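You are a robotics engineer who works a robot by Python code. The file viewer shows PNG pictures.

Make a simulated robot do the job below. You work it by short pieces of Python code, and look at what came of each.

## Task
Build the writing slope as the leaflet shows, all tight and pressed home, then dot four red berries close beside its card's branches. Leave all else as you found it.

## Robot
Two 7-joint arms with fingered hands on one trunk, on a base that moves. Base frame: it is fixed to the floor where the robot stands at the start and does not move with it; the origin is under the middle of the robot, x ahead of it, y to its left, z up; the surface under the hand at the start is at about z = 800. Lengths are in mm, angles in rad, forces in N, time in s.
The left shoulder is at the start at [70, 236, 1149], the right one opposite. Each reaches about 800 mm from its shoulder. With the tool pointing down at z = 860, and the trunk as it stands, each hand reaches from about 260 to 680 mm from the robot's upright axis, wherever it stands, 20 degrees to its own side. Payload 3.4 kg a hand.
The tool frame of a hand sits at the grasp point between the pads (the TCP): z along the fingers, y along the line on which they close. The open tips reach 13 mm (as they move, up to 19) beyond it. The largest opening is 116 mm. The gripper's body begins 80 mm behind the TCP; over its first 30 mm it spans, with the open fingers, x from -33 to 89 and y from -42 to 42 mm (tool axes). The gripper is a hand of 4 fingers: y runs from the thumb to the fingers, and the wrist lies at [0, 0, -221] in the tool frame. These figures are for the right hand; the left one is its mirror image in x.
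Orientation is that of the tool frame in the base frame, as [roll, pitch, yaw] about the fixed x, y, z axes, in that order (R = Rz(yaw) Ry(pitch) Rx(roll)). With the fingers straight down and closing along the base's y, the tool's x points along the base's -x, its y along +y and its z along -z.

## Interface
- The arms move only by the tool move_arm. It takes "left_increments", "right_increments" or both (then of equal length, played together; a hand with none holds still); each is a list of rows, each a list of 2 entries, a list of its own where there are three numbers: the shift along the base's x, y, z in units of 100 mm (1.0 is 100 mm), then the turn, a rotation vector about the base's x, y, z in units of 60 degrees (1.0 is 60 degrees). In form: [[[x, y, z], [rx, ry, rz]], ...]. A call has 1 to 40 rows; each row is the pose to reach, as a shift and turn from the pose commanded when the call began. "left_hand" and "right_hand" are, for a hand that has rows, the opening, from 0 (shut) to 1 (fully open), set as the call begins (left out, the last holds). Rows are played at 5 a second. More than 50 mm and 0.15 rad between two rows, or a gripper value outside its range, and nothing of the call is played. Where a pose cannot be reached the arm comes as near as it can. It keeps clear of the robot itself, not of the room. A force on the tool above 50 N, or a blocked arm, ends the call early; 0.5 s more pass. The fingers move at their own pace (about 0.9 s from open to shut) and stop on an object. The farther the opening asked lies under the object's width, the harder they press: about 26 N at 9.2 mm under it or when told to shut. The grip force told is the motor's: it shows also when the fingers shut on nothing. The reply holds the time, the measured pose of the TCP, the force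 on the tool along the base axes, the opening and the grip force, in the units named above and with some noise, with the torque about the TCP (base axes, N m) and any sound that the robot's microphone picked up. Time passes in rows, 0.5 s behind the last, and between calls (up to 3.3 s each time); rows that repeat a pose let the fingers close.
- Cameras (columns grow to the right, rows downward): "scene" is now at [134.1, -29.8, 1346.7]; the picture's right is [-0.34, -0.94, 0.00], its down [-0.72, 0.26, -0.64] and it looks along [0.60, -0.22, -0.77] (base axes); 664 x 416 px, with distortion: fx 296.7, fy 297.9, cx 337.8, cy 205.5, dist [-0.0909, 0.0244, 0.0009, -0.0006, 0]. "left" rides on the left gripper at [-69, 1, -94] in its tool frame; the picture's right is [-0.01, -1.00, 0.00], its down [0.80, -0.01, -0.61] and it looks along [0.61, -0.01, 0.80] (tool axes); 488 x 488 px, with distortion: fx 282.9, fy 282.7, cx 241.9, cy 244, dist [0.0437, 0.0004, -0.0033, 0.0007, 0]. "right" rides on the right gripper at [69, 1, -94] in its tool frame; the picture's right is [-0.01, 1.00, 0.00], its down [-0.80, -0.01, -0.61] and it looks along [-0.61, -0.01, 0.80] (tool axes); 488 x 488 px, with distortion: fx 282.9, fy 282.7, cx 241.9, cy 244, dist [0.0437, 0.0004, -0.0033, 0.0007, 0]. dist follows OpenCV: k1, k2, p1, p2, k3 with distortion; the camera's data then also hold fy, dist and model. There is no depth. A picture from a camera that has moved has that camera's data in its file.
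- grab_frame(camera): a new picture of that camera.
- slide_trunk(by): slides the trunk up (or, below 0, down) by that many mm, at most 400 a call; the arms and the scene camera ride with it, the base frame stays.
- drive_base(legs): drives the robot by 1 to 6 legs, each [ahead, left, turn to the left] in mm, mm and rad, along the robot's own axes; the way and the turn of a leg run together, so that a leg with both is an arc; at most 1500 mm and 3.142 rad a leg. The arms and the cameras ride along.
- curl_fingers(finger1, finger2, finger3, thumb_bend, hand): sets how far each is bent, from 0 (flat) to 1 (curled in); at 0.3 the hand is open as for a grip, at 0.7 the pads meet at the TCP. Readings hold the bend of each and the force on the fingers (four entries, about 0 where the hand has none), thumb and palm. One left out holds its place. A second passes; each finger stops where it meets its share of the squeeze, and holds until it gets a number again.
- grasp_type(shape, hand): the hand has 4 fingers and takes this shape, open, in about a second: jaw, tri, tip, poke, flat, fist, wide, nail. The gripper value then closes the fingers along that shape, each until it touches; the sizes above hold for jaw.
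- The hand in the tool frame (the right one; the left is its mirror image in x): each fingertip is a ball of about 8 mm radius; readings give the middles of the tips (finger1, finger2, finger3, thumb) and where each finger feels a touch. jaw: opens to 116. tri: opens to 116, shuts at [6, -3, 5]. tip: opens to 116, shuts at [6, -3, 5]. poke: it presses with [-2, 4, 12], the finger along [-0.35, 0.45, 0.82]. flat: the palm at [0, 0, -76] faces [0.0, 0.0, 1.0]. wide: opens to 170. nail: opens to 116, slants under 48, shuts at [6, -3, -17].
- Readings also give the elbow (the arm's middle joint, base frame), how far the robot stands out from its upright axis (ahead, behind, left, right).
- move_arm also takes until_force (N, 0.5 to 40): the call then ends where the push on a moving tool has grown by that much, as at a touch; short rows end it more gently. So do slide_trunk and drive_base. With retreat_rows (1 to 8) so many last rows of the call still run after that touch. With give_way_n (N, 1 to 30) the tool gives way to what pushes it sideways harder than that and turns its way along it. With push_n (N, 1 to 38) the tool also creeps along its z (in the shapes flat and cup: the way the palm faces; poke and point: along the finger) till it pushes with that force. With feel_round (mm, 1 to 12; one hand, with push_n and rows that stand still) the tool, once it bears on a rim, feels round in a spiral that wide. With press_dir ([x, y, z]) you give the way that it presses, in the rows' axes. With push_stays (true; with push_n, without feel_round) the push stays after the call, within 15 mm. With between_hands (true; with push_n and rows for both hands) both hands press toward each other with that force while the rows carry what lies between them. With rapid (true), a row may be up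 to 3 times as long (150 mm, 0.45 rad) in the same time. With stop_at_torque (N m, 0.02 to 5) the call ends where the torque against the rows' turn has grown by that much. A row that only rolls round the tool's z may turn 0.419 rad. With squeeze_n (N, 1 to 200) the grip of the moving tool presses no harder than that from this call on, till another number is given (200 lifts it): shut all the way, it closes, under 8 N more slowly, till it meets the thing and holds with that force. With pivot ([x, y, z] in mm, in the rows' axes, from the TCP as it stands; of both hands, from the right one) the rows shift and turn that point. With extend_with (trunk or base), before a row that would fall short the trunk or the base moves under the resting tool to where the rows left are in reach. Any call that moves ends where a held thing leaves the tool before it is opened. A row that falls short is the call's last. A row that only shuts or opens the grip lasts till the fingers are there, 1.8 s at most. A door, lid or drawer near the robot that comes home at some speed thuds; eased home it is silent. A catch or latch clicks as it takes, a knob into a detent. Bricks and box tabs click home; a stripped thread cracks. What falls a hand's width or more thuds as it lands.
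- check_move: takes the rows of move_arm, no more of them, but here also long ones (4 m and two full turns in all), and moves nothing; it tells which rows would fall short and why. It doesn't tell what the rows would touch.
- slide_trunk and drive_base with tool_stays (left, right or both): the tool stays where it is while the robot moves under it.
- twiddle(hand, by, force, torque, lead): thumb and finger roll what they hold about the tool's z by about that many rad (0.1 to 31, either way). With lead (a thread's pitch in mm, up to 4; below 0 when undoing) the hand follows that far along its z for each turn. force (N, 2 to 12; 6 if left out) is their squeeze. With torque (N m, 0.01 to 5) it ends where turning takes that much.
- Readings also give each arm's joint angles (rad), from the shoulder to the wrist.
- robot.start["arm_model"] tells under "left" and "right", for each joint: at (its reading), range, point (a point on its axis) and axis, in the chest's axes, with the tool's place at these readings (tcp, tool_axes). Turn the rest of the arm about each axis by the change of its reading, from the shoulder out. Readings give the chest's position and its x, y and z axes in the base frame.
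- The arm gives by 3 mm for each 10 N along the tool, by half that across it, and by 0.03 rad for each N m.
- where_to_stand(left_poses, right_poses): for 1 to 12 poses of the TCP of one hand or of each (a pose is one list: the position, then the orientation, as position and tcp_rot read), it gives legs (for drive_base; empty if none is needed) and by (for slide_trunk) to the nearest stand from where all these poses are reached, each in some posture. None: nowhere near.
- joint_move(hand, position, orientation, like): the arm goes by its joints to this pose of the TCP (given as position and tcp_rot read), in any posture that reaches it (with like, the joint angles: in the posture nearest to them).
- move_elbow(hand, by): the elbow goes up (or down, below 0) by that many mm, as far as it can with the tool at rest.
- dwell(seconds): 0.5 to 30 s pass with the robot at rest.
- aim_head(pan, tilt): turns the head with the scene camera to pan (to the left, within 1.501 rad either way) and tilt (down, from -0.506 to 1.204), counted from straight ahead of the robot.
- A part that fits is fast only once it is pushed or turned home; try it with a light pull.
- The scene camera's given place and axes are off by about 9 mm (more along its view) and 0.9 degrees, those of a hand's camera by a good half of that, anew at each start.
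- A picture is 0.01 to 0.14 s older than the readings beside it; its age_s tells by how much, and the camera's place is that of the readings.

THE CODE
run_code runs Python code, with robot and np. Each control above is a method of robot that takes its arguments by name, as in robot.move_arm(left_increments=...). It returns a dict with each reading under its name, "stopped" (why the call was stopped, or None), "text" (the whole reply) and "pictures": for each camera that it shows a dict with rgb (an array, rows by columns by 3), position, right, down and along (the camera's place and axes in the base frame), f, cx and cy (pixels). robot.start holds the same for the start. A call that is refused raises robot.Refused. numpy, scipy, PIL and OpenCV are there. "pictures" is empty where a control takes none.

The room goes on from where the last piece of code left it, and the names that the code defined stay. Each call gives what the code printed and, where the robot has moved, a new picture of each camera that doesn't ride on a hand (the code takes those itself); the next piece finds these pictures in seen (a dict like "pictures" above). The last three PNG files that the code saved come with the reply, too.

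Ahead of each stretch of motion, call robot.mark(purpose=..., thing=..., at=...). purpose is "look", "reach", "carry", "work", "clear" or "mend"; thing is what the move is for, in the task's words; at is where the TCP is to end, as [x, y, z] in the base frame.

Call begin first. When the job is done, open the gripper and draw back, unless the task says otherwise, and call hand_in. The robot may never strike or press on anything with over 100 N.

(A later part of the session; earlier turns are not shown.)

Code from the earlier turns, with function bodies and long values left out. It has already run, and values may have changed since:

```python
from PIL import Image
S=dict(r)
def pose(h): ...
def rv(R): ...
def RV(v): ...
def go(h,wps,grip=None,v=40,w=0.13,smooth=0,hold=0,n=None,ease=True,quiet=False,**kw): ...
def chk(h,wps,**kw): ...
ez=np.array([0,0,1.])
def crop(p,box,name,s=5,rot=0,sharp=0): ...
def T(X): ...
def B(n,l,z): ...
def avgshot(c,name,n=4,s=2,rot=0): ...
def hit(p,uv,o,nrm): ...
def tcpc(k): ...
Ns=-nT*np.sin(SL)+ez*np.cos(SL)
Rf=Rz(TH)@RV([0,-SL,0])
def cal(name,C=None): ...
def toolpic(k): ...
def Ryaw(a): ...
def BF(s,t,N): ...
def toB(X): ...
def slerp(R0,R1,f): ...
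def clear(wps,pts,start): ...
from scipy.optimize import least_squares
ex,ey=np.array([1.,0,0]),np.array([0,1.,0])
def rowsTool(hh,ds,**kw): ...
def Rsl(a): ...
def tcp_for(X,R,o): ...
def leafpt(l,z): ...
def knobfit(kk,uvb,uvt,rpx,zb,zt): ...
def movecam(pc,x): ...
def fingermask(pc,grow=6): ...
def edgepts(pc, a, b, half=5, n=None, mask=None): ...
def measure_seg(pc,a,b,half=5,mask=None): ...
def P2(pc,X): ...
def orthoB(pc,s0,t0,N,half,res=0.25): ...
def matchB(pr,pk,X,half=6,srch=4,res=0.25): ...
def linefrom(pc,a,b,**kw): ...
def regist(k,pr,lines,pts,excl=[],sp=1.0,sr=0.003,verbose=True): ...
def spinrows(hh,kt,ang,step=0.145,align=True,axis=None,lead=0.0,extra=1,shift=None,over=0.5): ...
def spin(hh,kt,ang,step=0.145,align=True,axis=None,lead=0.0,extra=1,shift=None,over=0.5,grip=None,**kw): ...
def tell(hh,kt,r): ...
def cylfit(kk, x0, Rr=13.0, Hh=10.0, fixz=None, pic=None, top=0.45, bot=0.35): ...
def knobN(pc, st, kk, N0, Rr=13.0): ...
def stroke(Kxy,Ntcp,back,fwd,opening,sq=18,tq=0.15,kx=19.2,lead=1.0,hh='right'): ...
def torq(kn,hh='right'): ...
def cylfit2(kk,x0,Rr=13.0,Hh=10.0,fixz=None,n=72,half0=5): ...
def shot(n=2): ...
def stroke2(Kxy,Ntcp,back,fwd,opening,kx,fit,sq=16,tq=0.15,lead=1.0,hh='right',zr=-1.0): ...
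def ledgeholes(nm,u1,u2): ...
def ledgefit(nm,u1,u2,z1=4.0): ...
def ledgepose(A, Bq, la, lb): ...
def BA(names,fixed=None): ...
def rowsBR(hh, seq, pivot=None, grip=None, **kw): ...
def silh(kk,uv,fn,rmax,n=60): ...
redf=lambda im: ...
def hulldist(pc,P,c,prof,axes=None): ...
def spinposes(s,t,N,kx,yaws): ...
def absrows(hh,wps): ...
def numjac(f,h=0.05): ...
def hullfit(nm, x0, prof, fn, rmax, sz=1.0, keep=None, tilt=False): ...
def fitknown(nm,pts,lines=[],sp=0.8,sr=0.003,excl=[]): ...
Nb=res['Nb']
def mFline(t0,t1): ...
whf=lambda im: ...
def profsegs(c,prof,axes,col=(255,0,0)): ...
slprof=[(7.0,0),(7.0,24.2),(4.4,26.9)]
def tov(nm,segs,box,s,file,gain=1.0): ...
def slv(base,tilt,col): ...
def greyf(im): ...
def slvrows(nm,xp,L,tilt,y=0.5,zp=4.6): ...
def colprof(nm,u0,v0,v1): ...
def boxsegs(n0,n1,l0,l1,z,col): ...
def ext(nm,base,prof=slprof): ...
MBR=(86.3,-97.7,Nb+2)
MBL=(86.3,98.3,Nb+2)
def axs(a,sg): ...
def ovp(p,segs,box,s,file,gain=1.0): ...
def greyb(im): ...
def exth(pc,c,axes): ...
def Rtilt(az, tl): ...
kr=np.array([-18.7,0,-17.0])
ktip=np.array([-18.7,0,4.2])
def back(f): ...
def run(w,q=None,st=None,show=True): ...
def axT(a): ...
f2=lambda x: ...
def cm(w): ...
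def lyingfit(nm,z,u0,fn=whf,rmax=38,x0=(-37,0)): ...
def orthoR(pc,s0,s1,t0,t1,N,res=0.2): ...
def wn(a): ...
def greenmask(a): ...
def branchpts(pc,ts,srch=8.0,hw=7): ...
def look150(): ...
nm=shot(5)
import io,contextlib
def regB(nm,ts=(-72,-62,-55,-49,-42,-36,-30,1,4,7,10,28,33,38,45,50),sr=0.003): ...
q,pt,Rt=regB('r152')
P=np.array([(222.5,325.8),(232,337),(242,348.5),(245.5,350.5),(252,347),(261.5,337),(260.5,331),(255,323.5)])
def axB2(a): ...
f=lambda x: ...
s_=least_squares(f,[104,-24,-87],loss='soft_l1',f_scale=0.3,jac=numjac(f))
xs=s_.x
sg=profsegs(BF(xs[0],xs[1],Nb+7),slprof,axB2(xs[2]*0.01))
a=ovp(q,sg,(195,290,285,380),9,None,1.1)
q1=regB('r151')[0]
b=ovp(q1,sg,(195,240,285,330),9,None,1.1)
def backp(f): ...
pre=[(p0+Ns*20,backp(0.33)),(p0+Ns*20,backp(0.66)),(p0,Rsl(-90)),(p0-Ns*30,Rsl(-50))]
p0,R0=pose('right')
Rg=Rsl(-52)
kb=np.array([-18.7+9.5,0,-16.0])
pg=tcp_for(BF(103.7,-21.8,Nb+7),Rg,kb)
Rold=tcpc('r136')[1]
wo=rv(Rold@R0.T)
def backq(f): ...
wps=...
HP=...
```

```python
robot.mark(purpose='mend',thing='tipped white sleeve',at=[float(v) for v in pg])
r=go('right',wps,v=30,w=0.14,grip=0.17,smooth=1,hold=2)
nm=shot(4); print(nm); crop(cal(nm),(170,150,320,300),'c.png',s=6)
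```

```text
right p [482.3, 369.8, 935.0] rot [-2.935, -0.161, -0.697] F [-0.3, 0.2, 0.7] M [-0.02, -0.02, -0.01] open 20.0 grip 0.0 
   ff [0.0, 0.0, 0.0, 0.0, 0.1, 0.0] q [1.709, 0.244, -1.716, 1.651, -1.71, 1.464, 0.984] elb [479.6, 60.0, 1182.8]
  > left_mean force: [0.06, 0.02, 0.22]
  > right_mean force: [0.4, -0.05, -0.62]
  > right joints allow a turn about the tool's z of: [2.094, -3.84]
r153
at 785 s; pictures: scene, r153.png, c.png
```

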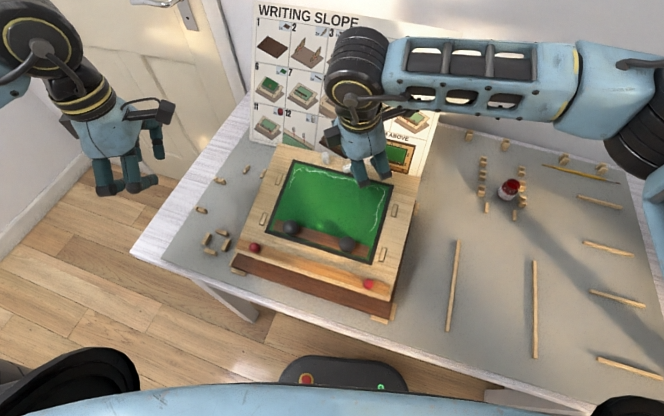

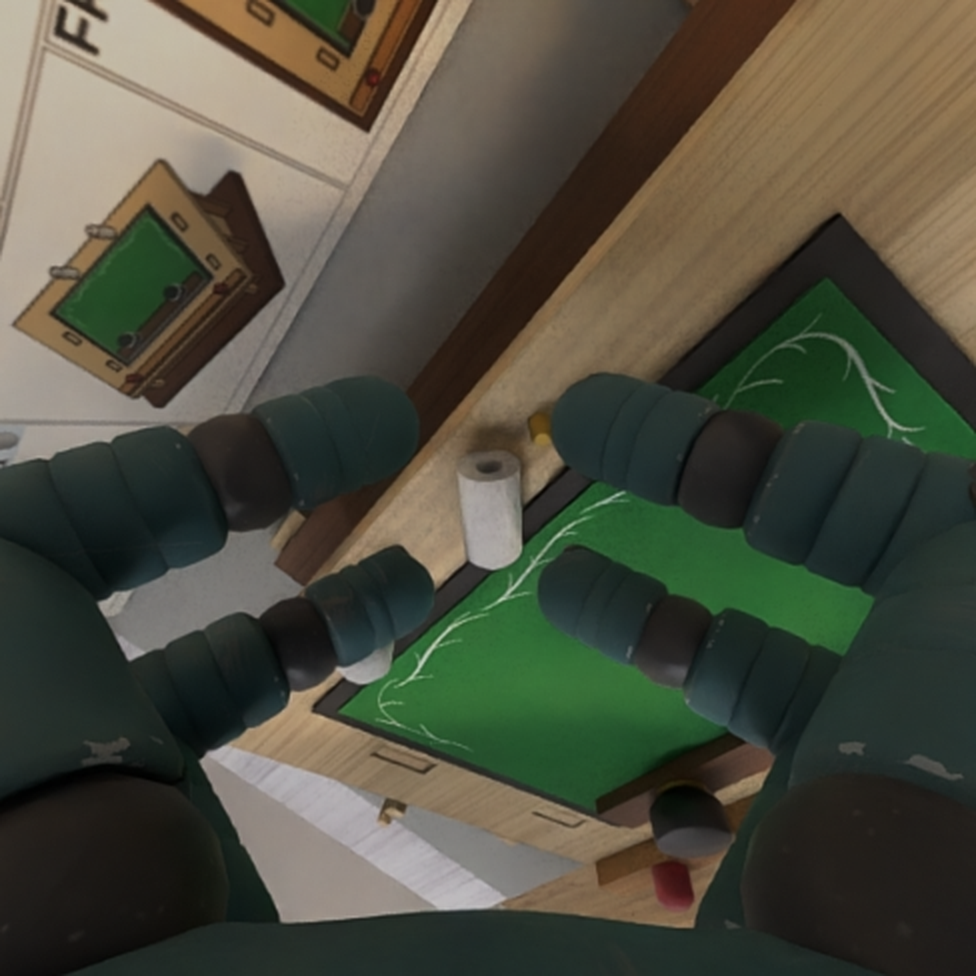

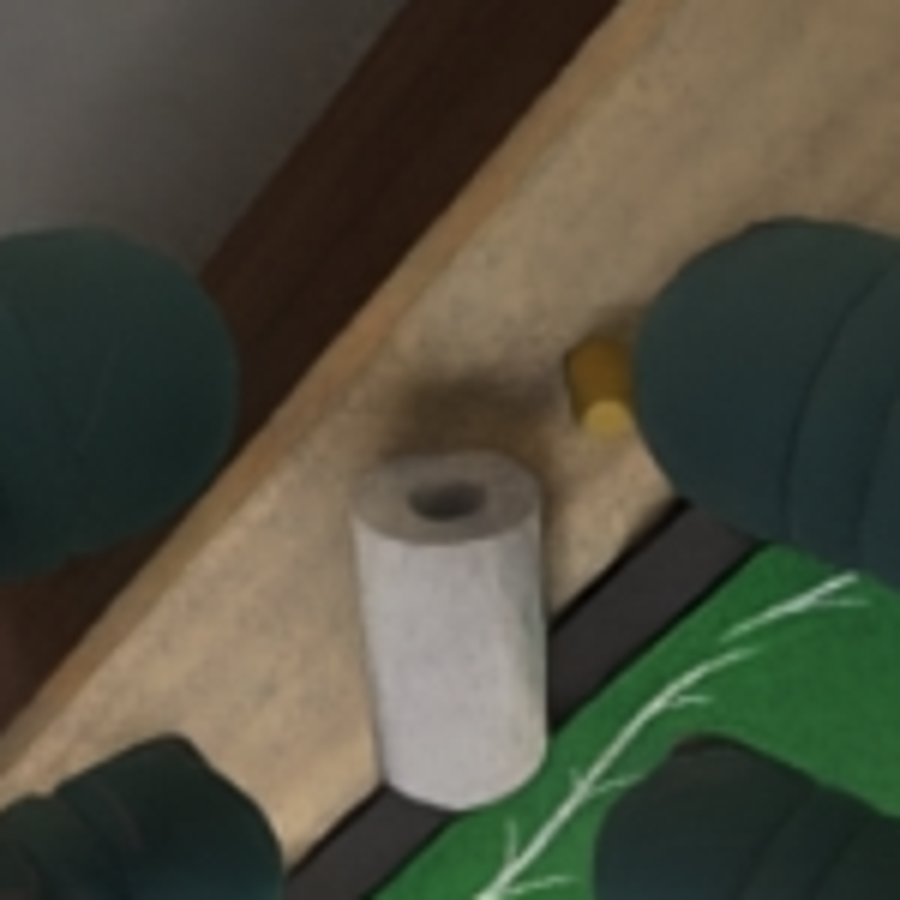

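```python
q,pt,Rt=fitknown('r153',[((418.7,106.0),MBR),((155.7,354.8),MBL)],sp=3)
print('pin tip',toB(hit(q,(270.5,219.3),BF(0,0,Nb+7),Ns)).round(1))
P=np.array([(228.3,233),(229.7,245),(231.6,262),(233.8,279),(244,284.5),(255,282),(260.7,272),(260.6,255),(260,235),(244,224.8),(235,226.2),(254,226)])
f=lambda x:hulldist(q,P,BF(x[0],x[1],Nb+7),slprof,axB2(x[2]*0.01))
s_=least_squares(f,[104,-22,-90],loss='soft_l1',f_scale=0.3,jac=numjac(f)); xs=s_.x; print(xs.round(1),np.degrees(xs[2]*0.01).round(1),s_.fun.round(1))
a3=axB2(xs[2]*0.01)[2]; C=BF(xs[0],xs[1],Nb+7)+a3*9.5
d=Rt.T@(C-pt); print('pinch point in tool',d.round(1),'axis',(Rt.T@a3).round(3))
dx=d[0]+18.7; dy=d[1]; dz=d[2]+16.0
r=rowsTool('right',[(dx,dy,dz*0.25),(dx,dy,dz*0.5),(dx,dy,dz*0.7),(dx,dy,dz-4),(dx,dy,dz-2.5)],until_force=2)
nm=shot(4); print(nm); crop(cal(nm),(180,230,310,360),'c.png',s=7)
```

```text
r153 moved [0.5 0.  1.7] [0.001 0.    0.002] res [-0.  -0.   0.   0.1] []
pin tip [ 98.8 -34.8   8.9]
[103.2 -21.9 -85.9] -49.2 [-0.5  0.1  0.2 -0.9 -1.5 -1.   0.  -0.2 -0.1 -0.  -0.7 -0.4]
pinch point in tool [-19.    1.4  11. ] axis [-0.999  0.049  0.002]
right p [487.3, 371.6, 910.1] rot [-2.935, -0.161, -0.698] F [-0.9, 0.0, 1.5] M [0.0, 0.04, 0.02] open 20.0 grip 0.0 
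   ff [0.1, 1.4, 0.0, 0.0, 0.0, 0.0] q [1.669, 0.239, -1.749, 1.63, -1.749, 1.426, 0.983] elb [480.0, 60.1, 1169.4]
  > right_touch: [-, [-20.8, 16.3, -9.0], -, -]
  > right joints allow a turn about the tool's z of: [2.094, -3.84]
   T [558.2 253.  910.1] F(T) [-0.9  0.2  1.5] M(T) [0.01 0.04 0.02]
r154
at 787 s; pictures: scene, r154.png, c.png
```

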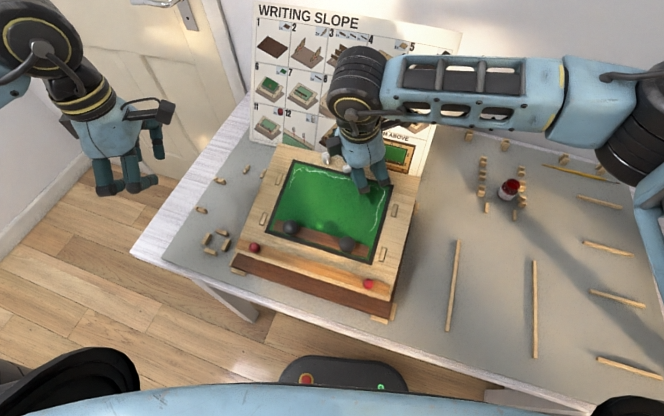

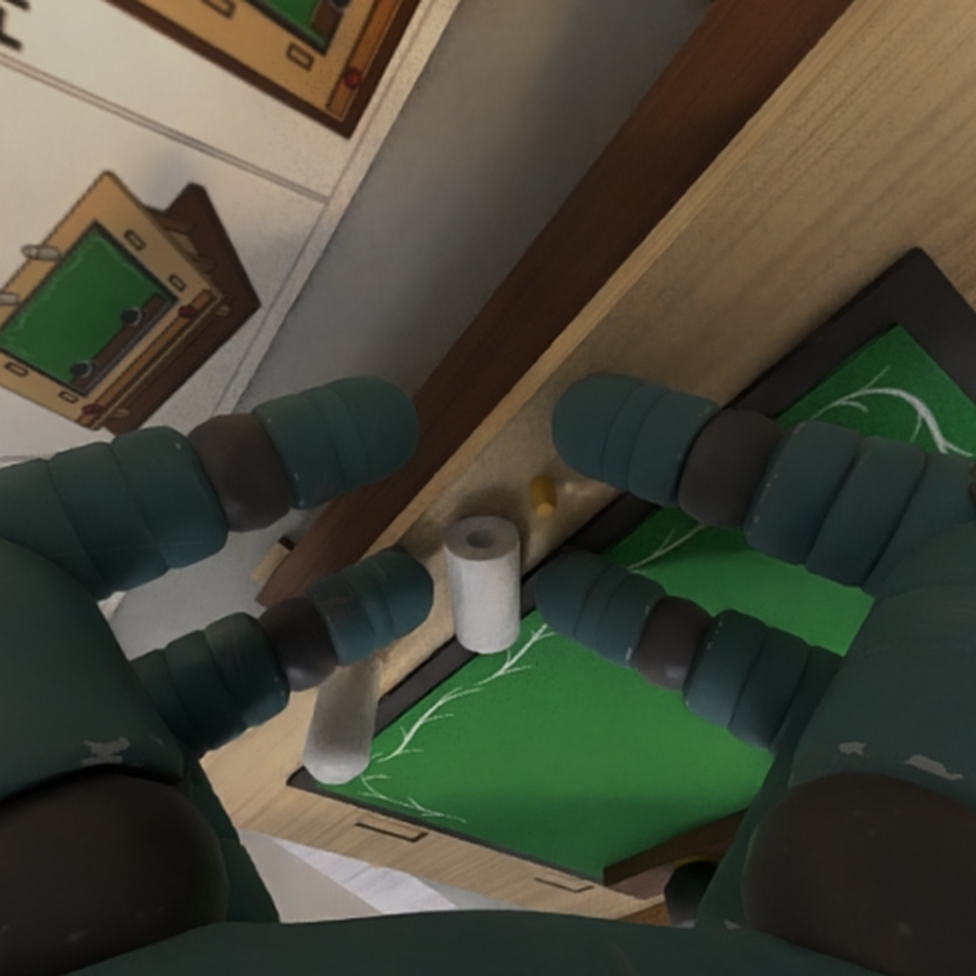

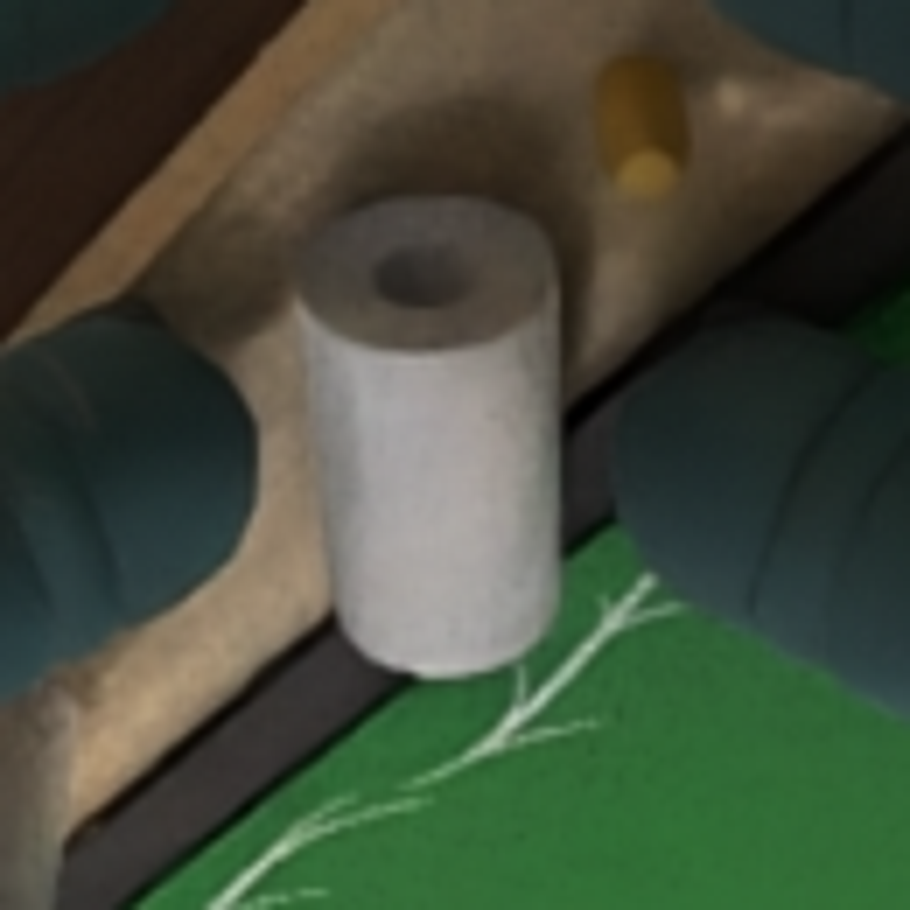

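```python
r=rowsTool('right',[(0.5,-0.4,-0.3),(0.8,-0.7,-0.3),(0.8,-0.7,-0.3)],grip=0.125)
print(S['right_fingertips'])
r=rowsTool('right',[(0,0,0)]*6,push_n=5)
print([l for l in r['text'].split('\n') if 'right_touch' in l],S['right_fingertips'])
nm=shot(3); print(nm); crop(cal(nm),(180,230,310,360),'c.png',s=7)
tp=toolpic(nm)
for z in (-14,-15,-16,-17): print(z,exth(tp,np.array([-9.2,0,z]),(ey,ez,-ex)).round(1))
print(colprof(nm,243,257,268),'\n   ',colprof(nm,243,326,336))
```

```text
right p [487.7, 371.9, 910.5] rot [-2.935, -0.161, -0.698] F [-0.2, 1.0, 2.1] M [-0.01, 0.05, 0.0] open 14.5 grip 0.1 
   ff [0.0, 1.8, 0.1, 0.1, 0.0, 0.1] q [1.669, 0.239, -1.747, 1.628, -1.749, 1.424, 0.979] elb [480.0, 60.1, 1169.4]
  > right_touch: [-, [-21.9, 13.4, -8.7], -, -]
  > right joints allow a turn about the tool's z of: [2.094, -3.84]
   T [558.6 253.2 910.5] F(T) [0.  1.  2.1] M(T) [0.   0.05 0.  ]
[[20.2, 14.8, -17.6], [-18.7, 15.7, -18.3], [-19.9, -16.7, -17.1], [18.8, -14.7, -17.2]]
right p [487.6, 371.7, 910.0] rot [-2.936, -0.158, -0.7] F [-1.3, -1.7, 5.5] M [0.01, 0.12, 0.03] open 14.6 grip 0.1 
   ff [0.1, 5.3, 0.1, 0.0, 0.0, 0.0] q [1.667, 0.239, -1.747, 1.625, -1.747, 1.422, 0.976] elb [479.7, 58.7, 1169.9]
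  > left_mean force: [-0.03, 0.01, 0.05]
  > right_mean force: [-0.83, -0.49, 3.51]
  > right_touch: [-, [-21.3, 12.1, -9.2], -, -]
  > right joints allow a turn about the tool's z of: [2.094, -3.84]
   T [558.5 253.  910. ] F(T) [-1.6 -1.4  5.5] M(T) [0.04 0.11 0.03]
['right_touch: [-, [-21.3, 12.1, -9.2], -, -]'] [[20.2, 14.8, -17.6], [-18.7, 15.7, -18.3], [-19.4, -14.8, -17.0], [18.8, -14.7, -17.2]]
r155
-14 [259.3 326.7]
-15 [260.9 328.8]
-16 [262.6 330.9]
-17 [264.3 333. ]
[(257, (37, 32, 22)), (258, (49, 45, 37)), (259, (57, 54, 48)), (260, (57, 54, 49)), (261, (59, 56, 51)), (262, (60, 57, 51)), (263, (63, 60, 54)), (264, (63, 59, 54)), (265, (62, 58, 52)), (266, (61, 56, 51)), (267, (57, 53, 48))] 
    [(326, (130, 141, 129)), (327, (45, 74, 48)), (328, (39, 82, 45)), (329, (40, 89, 47)), (330, (40, 92, 47)), (331, (40, 92, 47)), (332, (42, 95, 48)), (333, (43, 98, 49)), (334, (43, 98, 49)), (335, (43, 99, 50))]
at 789 s; pictures: scene, r155.png, c.png
```

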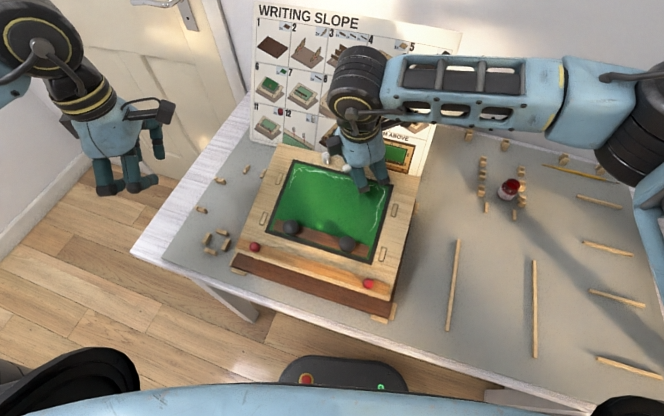

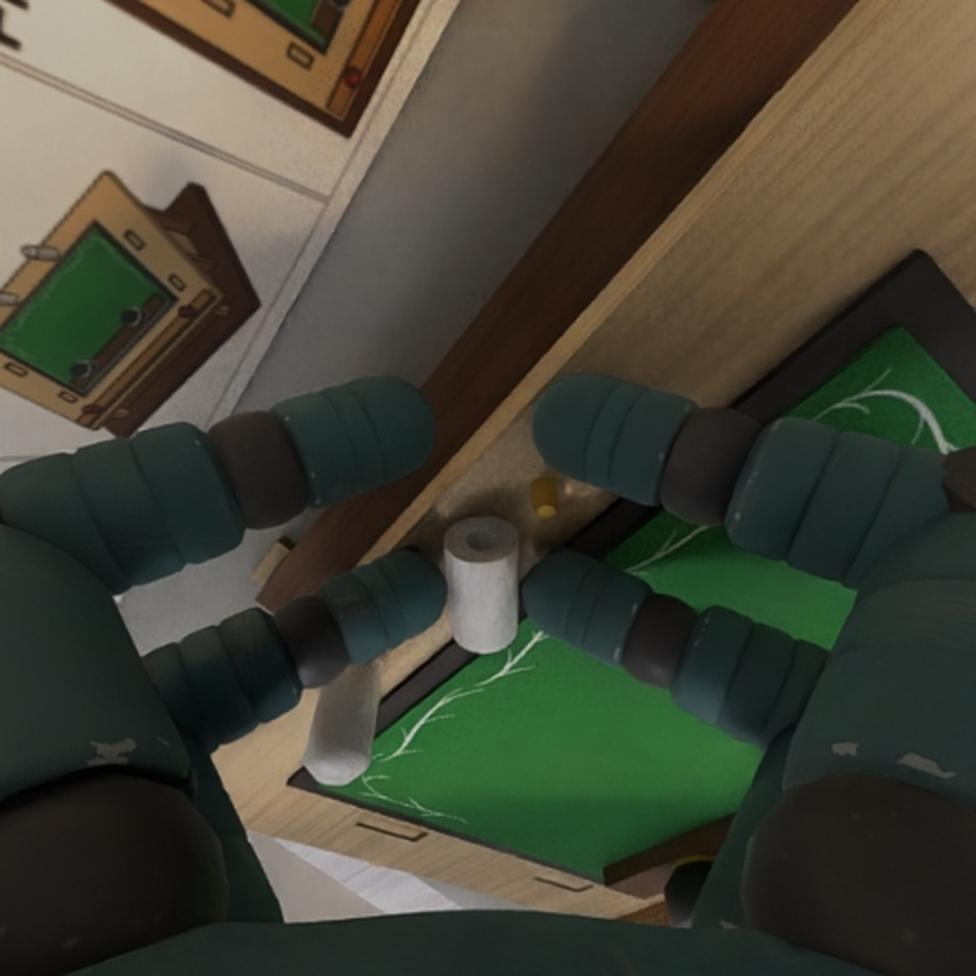

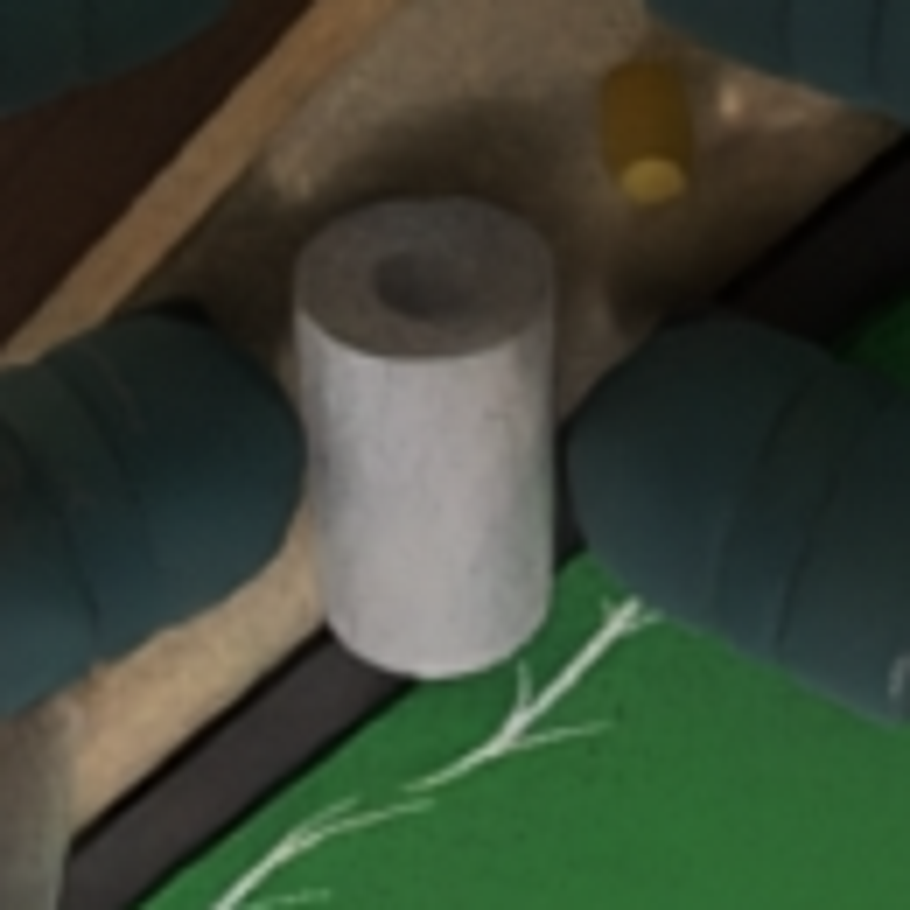

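```python
q,pt,Rt=fitknown('r155',[((459.5,125.0),MBR),((143.0,392.3),MBL)],sp=3)
for pnt in ((-23.7,12,-9),(-18.7,12,-9),(-13.7,12,-9),(-23.7,-11.5,-9),(-13.7,-11.5,-9),(19,11.5,-9),(19,-11.5,-9),(-18.7,0,-16)):
    print(pnt,toB(pt+Rt@np.array(pnt)).round(1))
print('pin tip',toB(hit(q,(273,255.5),BF(0,0,Nb+7),Ns)).round(1))
```

```text
r155 moved [0.3 0.8 1.3] [0.001 0.    0.001] res [-0. -0.  0.  0.] []
(-23.7, 12, -9) [ 84.3 -18.1   4. ]
(-18.7, 12, -9) [ 87.4 -22.    4. ]
(-13.7, 12, -9) [ 90.5 -25.9   3.9]
(-23.7, -11.5, -9) [102.8  -3.6   3.9]
(-13.7, -11.5, -9) [109.  -11.5   3.8]
(19, 11.5, -9) [111.  -51.4   3.8]
(19, -11.5, -9) [129.1 -37.2   3.7]
(-18.7, 0, -16) [ 96.9 -14.6  10.9]
pin tip [ 98.8 -35.    8.9]
at 789 s; pictures: none, as the robot has not moved
```

```python
r=rowsTool('right',[(0,0,-1.8),(0.6,-1.0,-1.8),(1.2,-2.1,-1.8),(1.8,-3.1,-1.8),(1.8,-3.1,-1.0)])
r=rowsTool('right',[(0,0,0)]*6,push_n=5)
print([l for l in r['text'].split('\n') if 'right_touch' in l],S['right_fingertips'])
nm=shot(3); print(nm); crop(cal(nm),(180,230,310,360),'c.png',s=7)
print(colprof(nm,243,257,272),'\n   ',colprof(nm,243,326,338))
```

```text
right p [489.1, 371.7, 912.5] rot [-2.936, -0.158, -0.698] F [-2.2, -0.5, 3.5] M [0.02, 0.09, 0.02] open 14.3 grip 0.0 
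   ff [0.0, 4.4, 0.0, 0.0, 0.0, 0.0] q [1.669, 0.239, -1.744, 1.616, -1.744, 1.424, 0.965] elb [478.6, 59.4, 1173.6]
  > right_touch: [-, [-22.9, 14.6, -7.8], -, -]
  > right joints allow a turn about the tool's z of: [2.094, -3.84]
   T [560.  252.6 912.5] F(T) [-2.3  0.   3.5] M(T) [0.04 0.08 0.02]
right p [490.6, 371.0, 909.8] rot [-2.936, -0.16, -0.7] F [-0.3, 0.9, 3.1] M [-0.03, 0.06, 0.02] open 14.5 grip 0.0 
   ff [0.7, 2.6, 0.0, 0.1, 0.1, 0.1] q [1.667, 0.239, -1.747, 1.613, -1.749, 1.422, 0.963] elb [477.6, 58.8, 1169.5]
  > left_mean force: [0.02, 0.01, -0.12]
  > right_mean force: [-0.81, -0.49, 3.14]
  > right_touch: [[16.2, 14.0, -7.7], [-22.6, 14.8, -10.2], -, -]
  > right joints allow a turn about the tool's z of: [2.094, -3.84]
   T [561.3 251.6 909.8] F(T) [-0.1  0.9  3.1] M(T) [-0.02  0.07  0.02]
['right_touch: [[16.2, 14.0, -7.7], [-22.6, 14.8, -10.2], -, -]'] [[20.2, 14.8, -17.6], [-19.0, 13.8, -18.3], [-19.4, -14.8, -17.0], [18.8, -14.7, -17.2]]
r156
[(257, (61, 52, 39)), (258, (57, 48, 35)), (259, (54, 46, 34)), (260, (52, 44, 33)), (261, (50, 42, 31)), (262, (47, 39, 28)), (263, (47, 39, 28)), (264, (45, 37, 27)), (265, (45, 38, 29)), (266, (58, 51, 43)), (267, (67, 60, 52)), (268, (69, 61, 53)), (269, (74, 66, 57)), (270, (80, 71, 63)), (271, (84, 77, 67))] 
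    [(326, (176, 174, 172)), (327, (178, 175, 173)), (328, (178, 174, 172)), (329, (177, 174, 172)), (330, (179, 176, 175)), (331, (183, 180, 179)), (332, (135, 136, 132)), (333, (41, 47, 40)), (334, (20, 35, 21)), (335, (24, 49, 27)), (336, (32, 66, 35)), (337, (42, 85, 45))]
at 792 s; pictures: scene, r156.png, c.png
```

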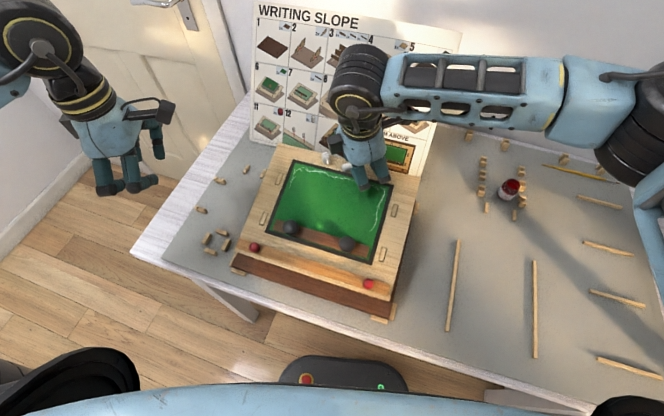

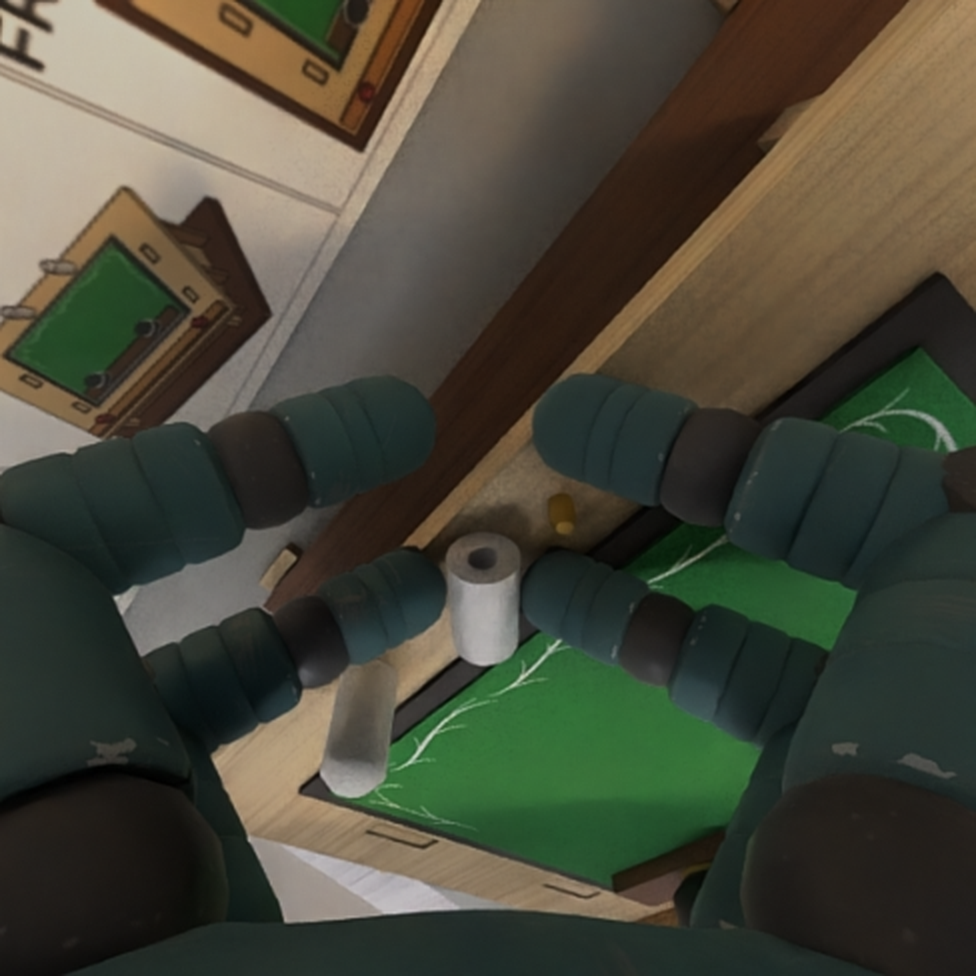

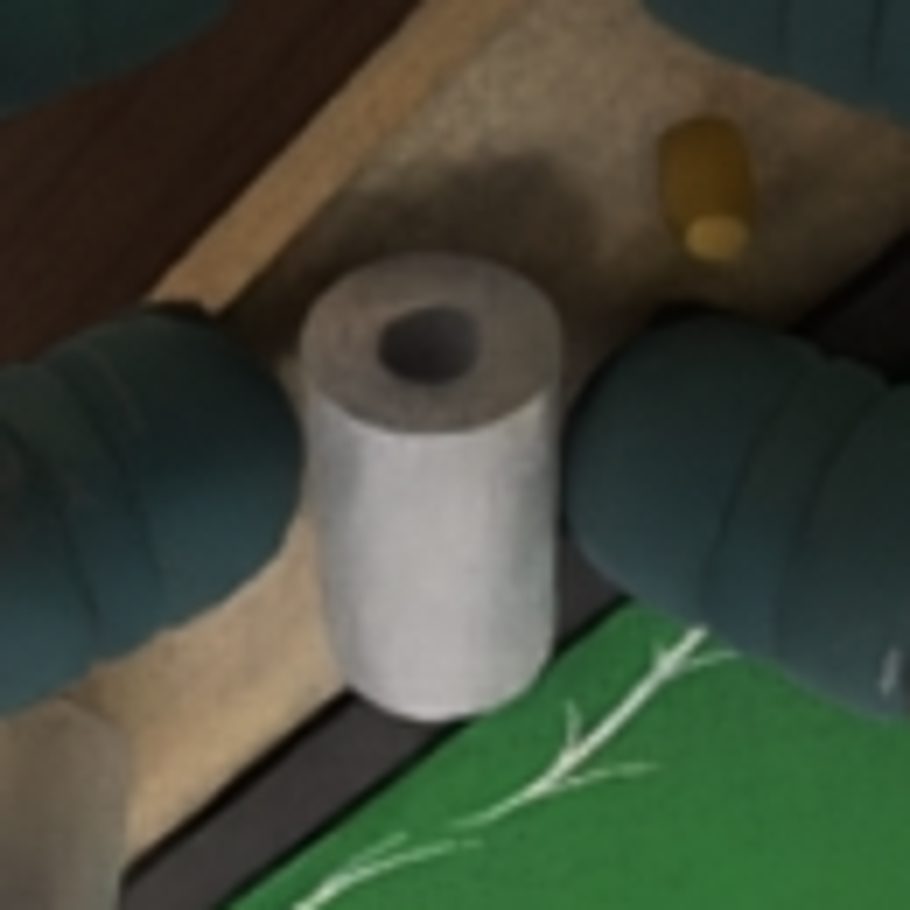

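```python
r=rowsTool('right',[(0,0,0)]*5,push_n=8)
print([l for l in r['text'].split('\n') if 'right_touch' in l],S['right_fingertips'])
r=rowsTool('right',[(0,0,0)]*6,push_n=8,grip=0.0,squeeze_n=6)
print([l for l in r['text'].split('\n') if 'right_touch' in l],S['right_fingertips'])
r=rowsTool('right',[(0,0,-2),(0,0,-4),(0,0,-6),(0,0,-8),(0,0,-8)])
nm=shot(3); print(nm); crop(cal(nm),(180,230,310,360),'c.png',s=7)
print(S['right_fingertips']); print(colprof(nm,243,262,274),'\n   ',colprof(nm,243,329,340))
```

```text
right p [490.9, 371.4, 909.3] rot [-2.934, -0.158, -0.702] F [0.2, -0.7, 9.1] M [0.02, 0.17, 0.0] open 14.7 grip 0.0 
   ff [2.4, 5.5, 2.2, 0.0, 0.0, 0.0] q [1.663, 0.239, -1.747, 1.607, -1.749, 1.419, 0.962] elb [478.2, 57.7, 1167.2]
  > left_mean force: [0.06, -0.23, 0.3]
  > right_mean force: [-0.29, -0.21, 6.99]
  > right_touch: [[15.3, 12.7, -9.0], [-22.7, 16.2, -10.3], [-18.4, -12.1, -9.4], -]
  > right joints allow a turn about the tool's z of: [2.094, -3.84]
   T [561.6 252.  909.3] F(T) [ 0.  -0.7  9.1] M(T) [0.06 0.16 0.  ]
['right_touch: [[15.3, 12.7, -9.0], [-22.7, 16.2, -10.3], [-18.4, -12.1, -9.4], -]'] [[19.1, 15.1, -18.0], [-19.5, 14.0, -17.3], [-18.9, -14.8, -18.2], [18.8, -14.7, -17.2]]
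right p [492.0, 373.2, 907.9] rot [-2.932, -0.155, -0.698] F [-0.6, -1.0, 6.9] M [0.08, 0.12, 0.0] open 1.7 grip 6.2 
   ff [0.1, 9.8, 9.8, 0.0, 0.0, 0.0] q [1.66, 0.239, -1.749, 1.607, -1.752, 1.415, 0.962] elb [478.2, 57.7, 1167.2]
  > left_mean force: [0.04, -0.08, 0.26]
  > right_mean force: [-0.8, -0.7, 6.49]
  > right_touch: [-, [-18.4, 7.8, -16.1], [-17.2, -5.7, -17.0], -]
  > right joints allow a turn about the tool's z of: [2.094, -3.84]
   T [563.1 253.5 907.9] F(T) [-0.8 -0.8  6.9] M(T) [0.1 0.1 0. ]
['right_touch: [-, [-18.4, 7.8, -16.1], [-17.2, -5.7, -17.0], -]'] [[18.7, 6.3, -18.4], [-19.4, 10.2, -19.7], [-19.1, -10.4, -19.2], [19.3, -6.0, -19.0]]
right p [490.8, 373.0, 913.4] rot [-2.935, -0.16, -0.7] F [0.5, 0.0, 0.5] M [0.01, 0.02, 0.0] open 0.9 grip 5.9 
   ff [0.0, 3.6, 3.3, 0.0, 0.1, 0.0] q [1.672, 0.239, -1.742, 1.618, -1.745, 1.429, 0.969] elb [477.5, 59.0, 1172.2]
  > right_touch: [-, [-18.6, 7.2, -13.1], [-18.8, -4.6, -15.2], -]
  > right joints allow a turn about the tool's z of: [2.094, -3.84]
   T [561.9 253.5 913.4] F(T) [ 0.5 -0.1  0.5] M(T) [0.01 0.02 0.  ]
r157
[[18.7, 6.3, -18.4], [-19.8, 9.4, -18.2], [-18.3, -9.4, -18.8], [19.3, -6.0, -19.0]]
[(262, (75, 69, 60)), (263, (74, 67, 58)), (264, (73, 67, 58)), (265, (72, 66, 57)), (266, (73, 67, 58)), (267, (63, 58, 51)), (268, (48, 44, 39)), (269, (44, 41, 36)), (270, (40, 37, 34)), (271, (37, 34, 31)), (272, (35, 32, 30)), (273, (32, 29, 27))] 
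    [(329, (33, 69, 37)), (330, (41, 85, 46)), (331, (44, 93, 49)), (332, (43, 95, 49)), (333, (43, 96, 49)), (334, (43, 97, 49)), (335, (45, 99, 51)), (336, (45, 98, 50)), (337, (44, 97, 50)), (338, (43, 94, 48)), (339, (45, 96, 49))]
at 797 s; pictures: scene, r157.png, c.png
```

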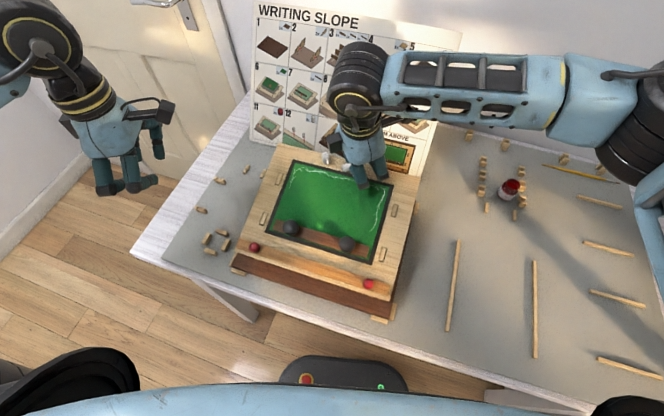

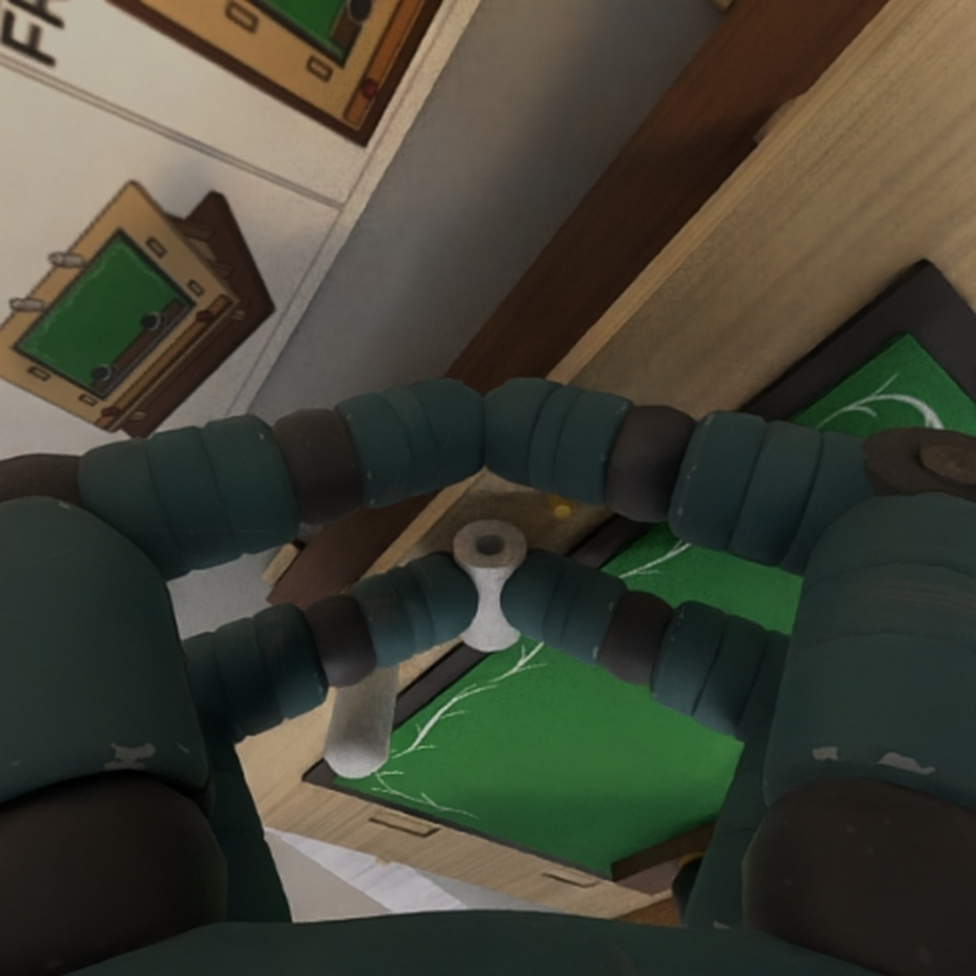

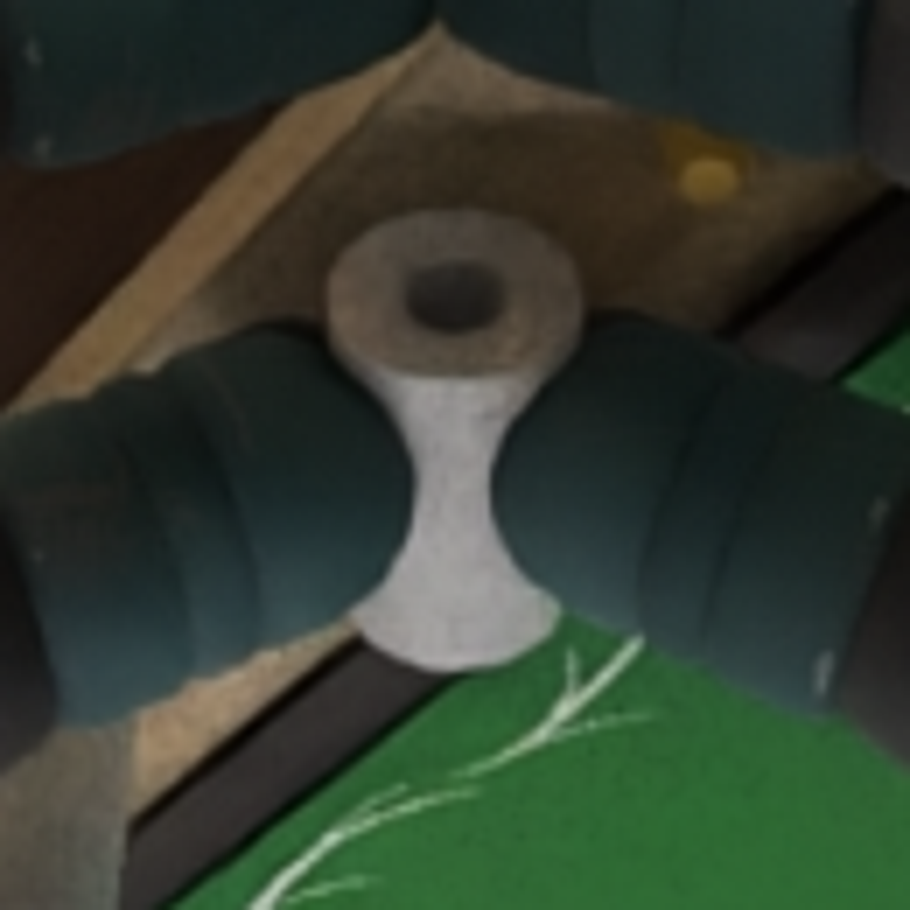

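```python
r=rowsTool('right',[(0,0,-1),(0,0,-2),(0,0,-3),(0,0,-4),(0,0,-4)])
nm=shot(3); print(nm); crop(cal(nm),(180,230,310,360),'c.png',s=7)
print(S['right_fingertips'])
for k in ('r157',nm): print(colprof(k,245,254,263),'\n   ',colprof(k,245,319,329))
```

```text
right p [489.7, 371.6, 916.2] rot [-2.935, -0.16, -0.7] F [0.0, 0.1, 0.8] M [-0.04, -0.03, 0.0] open 0.9 grip 5.7 
   ff [0.1, 3.6, 3.2, 0.1, 0.1, 0.0] q [1.677, 0.241, -1.737, 1.621, -1.74, 1.435, 0.969] elb [480.0, 59.3, 1173.3]
  > right_touch: [-, [-18.7, 6.8, -13.3], [-19.3, -4.7, -14.6], -]
  > right joints allow a turn about the tool's z of: [2.094, -3.84]
   T [560.5 252.4 916.2] F(T) [0.  0.1 0.8] M(T) [-0.05 -0.02  0.  ]
r158
[[18.7, 6.3, -18.4], [-19.8, 9.4, -18.2], [-18.3, -9.4, -18.8], [19.3, -6.0, -19.0]]
[(254, (49, 41, 28)), (255, (48, 40, 27)), (256, (48, 40, 28)), (257, (45, 37, 25)), (258, (44, 37, 25)), (259, (48, 42, 31)), (260, (66, 59, 50)), (261, (71, 64, 55)), (262, (74, 68, 59))] 
    [(319, (159, 157, 156)), (320, (159, 157, 156)), (321, (159, 158, 157)), (322, (157, 155, 155)), (323, (165, 162, 162)), (324, (168, 166, 165)), (325, (120, 124, 119)), (326, (34, 50, 36)), (327, (30, 58, 33)), (328, (36, 76, 42))]
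[(254, (62, 49, 33)), (255, (60, 48, 33)), (256, (59, 48, 32)), (257, (57, 46, 32)), (258, (55, 44, 31)), (259, (64, 54, 42)), (260, (89, 79, 68)), (261, (91, 81, 71)), (262, (92, 81, 71))] 
    [(319, (174, 172, 170)), (320, (173, 171, 169)), (321, (174, 172, 171)), (322, (172, 170, 169)), (323, (180, 177, 176)), (324, (180, 182, 177)), (325, (129, 144, 129)), (326, (49, 84, 53)), (327, (47, 97, 53)), (328, (44, 100, 52))]
at 799 s; pictures: scene, r158.png, c.png
```

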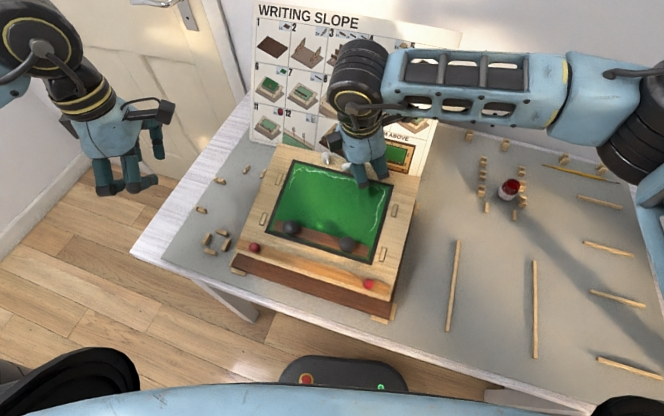

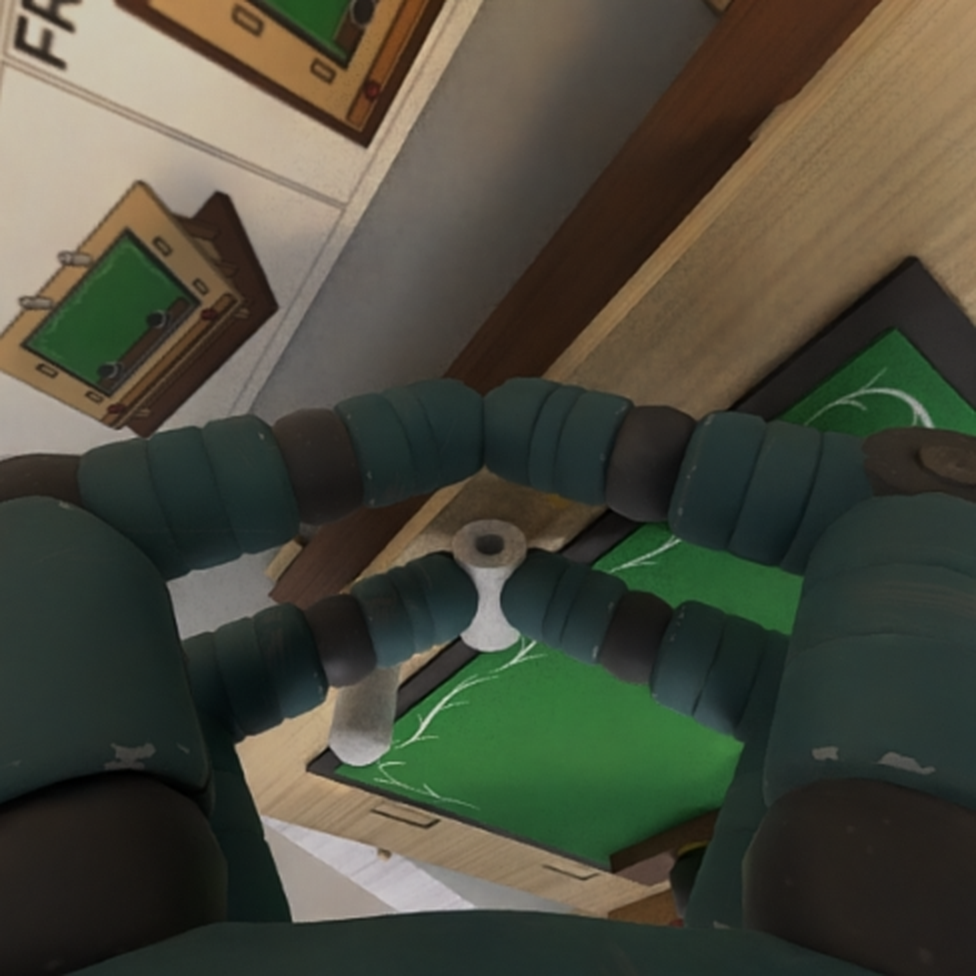

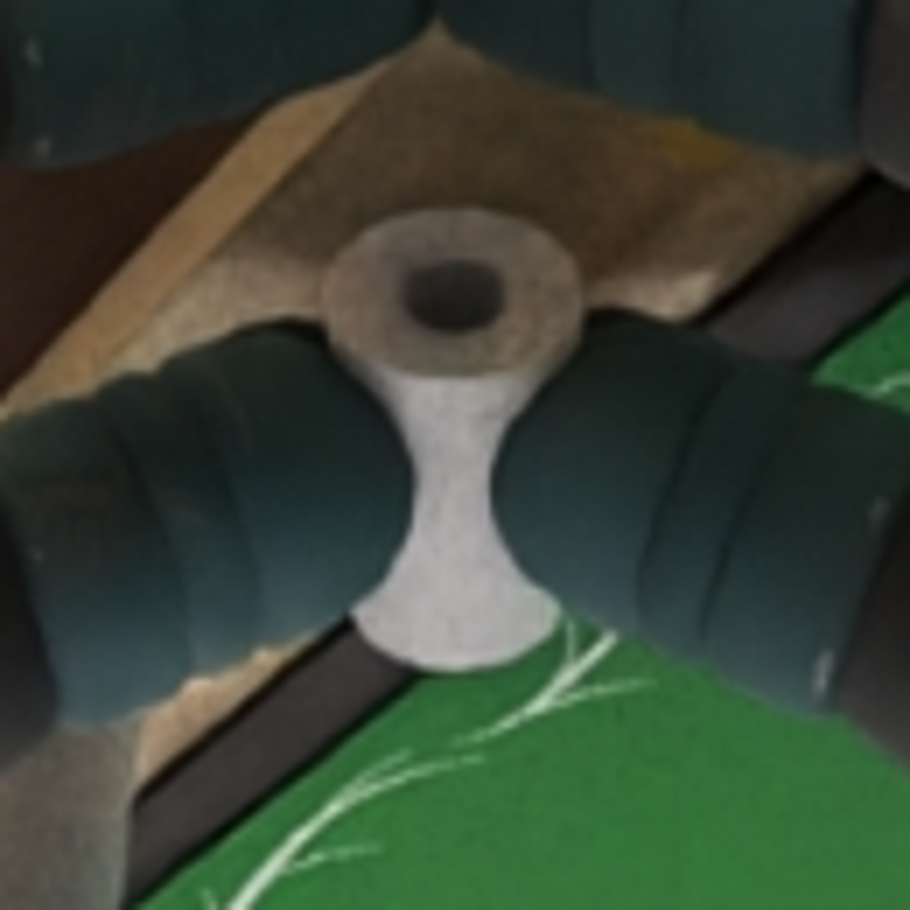

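```python
p0,R0=pose('right'); kq=np.array([-18.7,1.0,-11.8]); X0=p0+R0@kq; Rd=Ryaw(35)
Xp=[X0+Ns*12,BF(99,-45,Nb+25),BF(100,-130,Nb+25),B(560,85,930),B(575,62,880),B(582,58,835),B(582,58,821)]
fs=[0,0,0.05,0.25,0.65,1,1]
wps=[(tcp_for(X,slerp(R0,Rd,f_),kq),slerp(R0,Rd,f_)) for X,f_ in zip(Xp,fs)]
HP2=[np.array([x,y,z]) for x in (-30,30) for y in (-52,52) for z in (-30,-50)]+[np.array([x,y,-8]) for x in (-25,25) for y in (-20,20)]+[np.array([95,y,-90]) for y in (-15,15)]+[np.array([x,y,-100]) for x in (-33,33) for y in (-42,42)]
print(clear(wps,HP2,(p0,R0)))
for p_,R_ in wps[3:]: print(T(p_+R_@np.array([95,0,-90])).round())
r=chk('right',wps,v=10,w=0.07,smooth=6)
```

```text
[7, 9, 11, 12, 14, 16, 17, 19, 19, 20, 20, 21, 21, 22, 23, 23, 23, 23, 23, 23, 23, 23, 23, 23, 23, 21, 19, 17, None, None, None, None, None, None, None, None, None, None, None, None, None, None, None, None, None, None, None, None, None, None, None, None, None, None, None, None]
[ 641.   25. 1024.]
[681.  68. 968.]
[675. 124. 913.]
[675. 124. 899.]
38 rows: every row is in reach
right fingertips at the last pose, as now bent (base frame): [[583.0, 211.0, 828.0], [560.0, 180.0, 828.0], [546.0, 193.0, 829.0], [574.0, 219.0, 829.0]]
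at 799 s; pictures: scene
```

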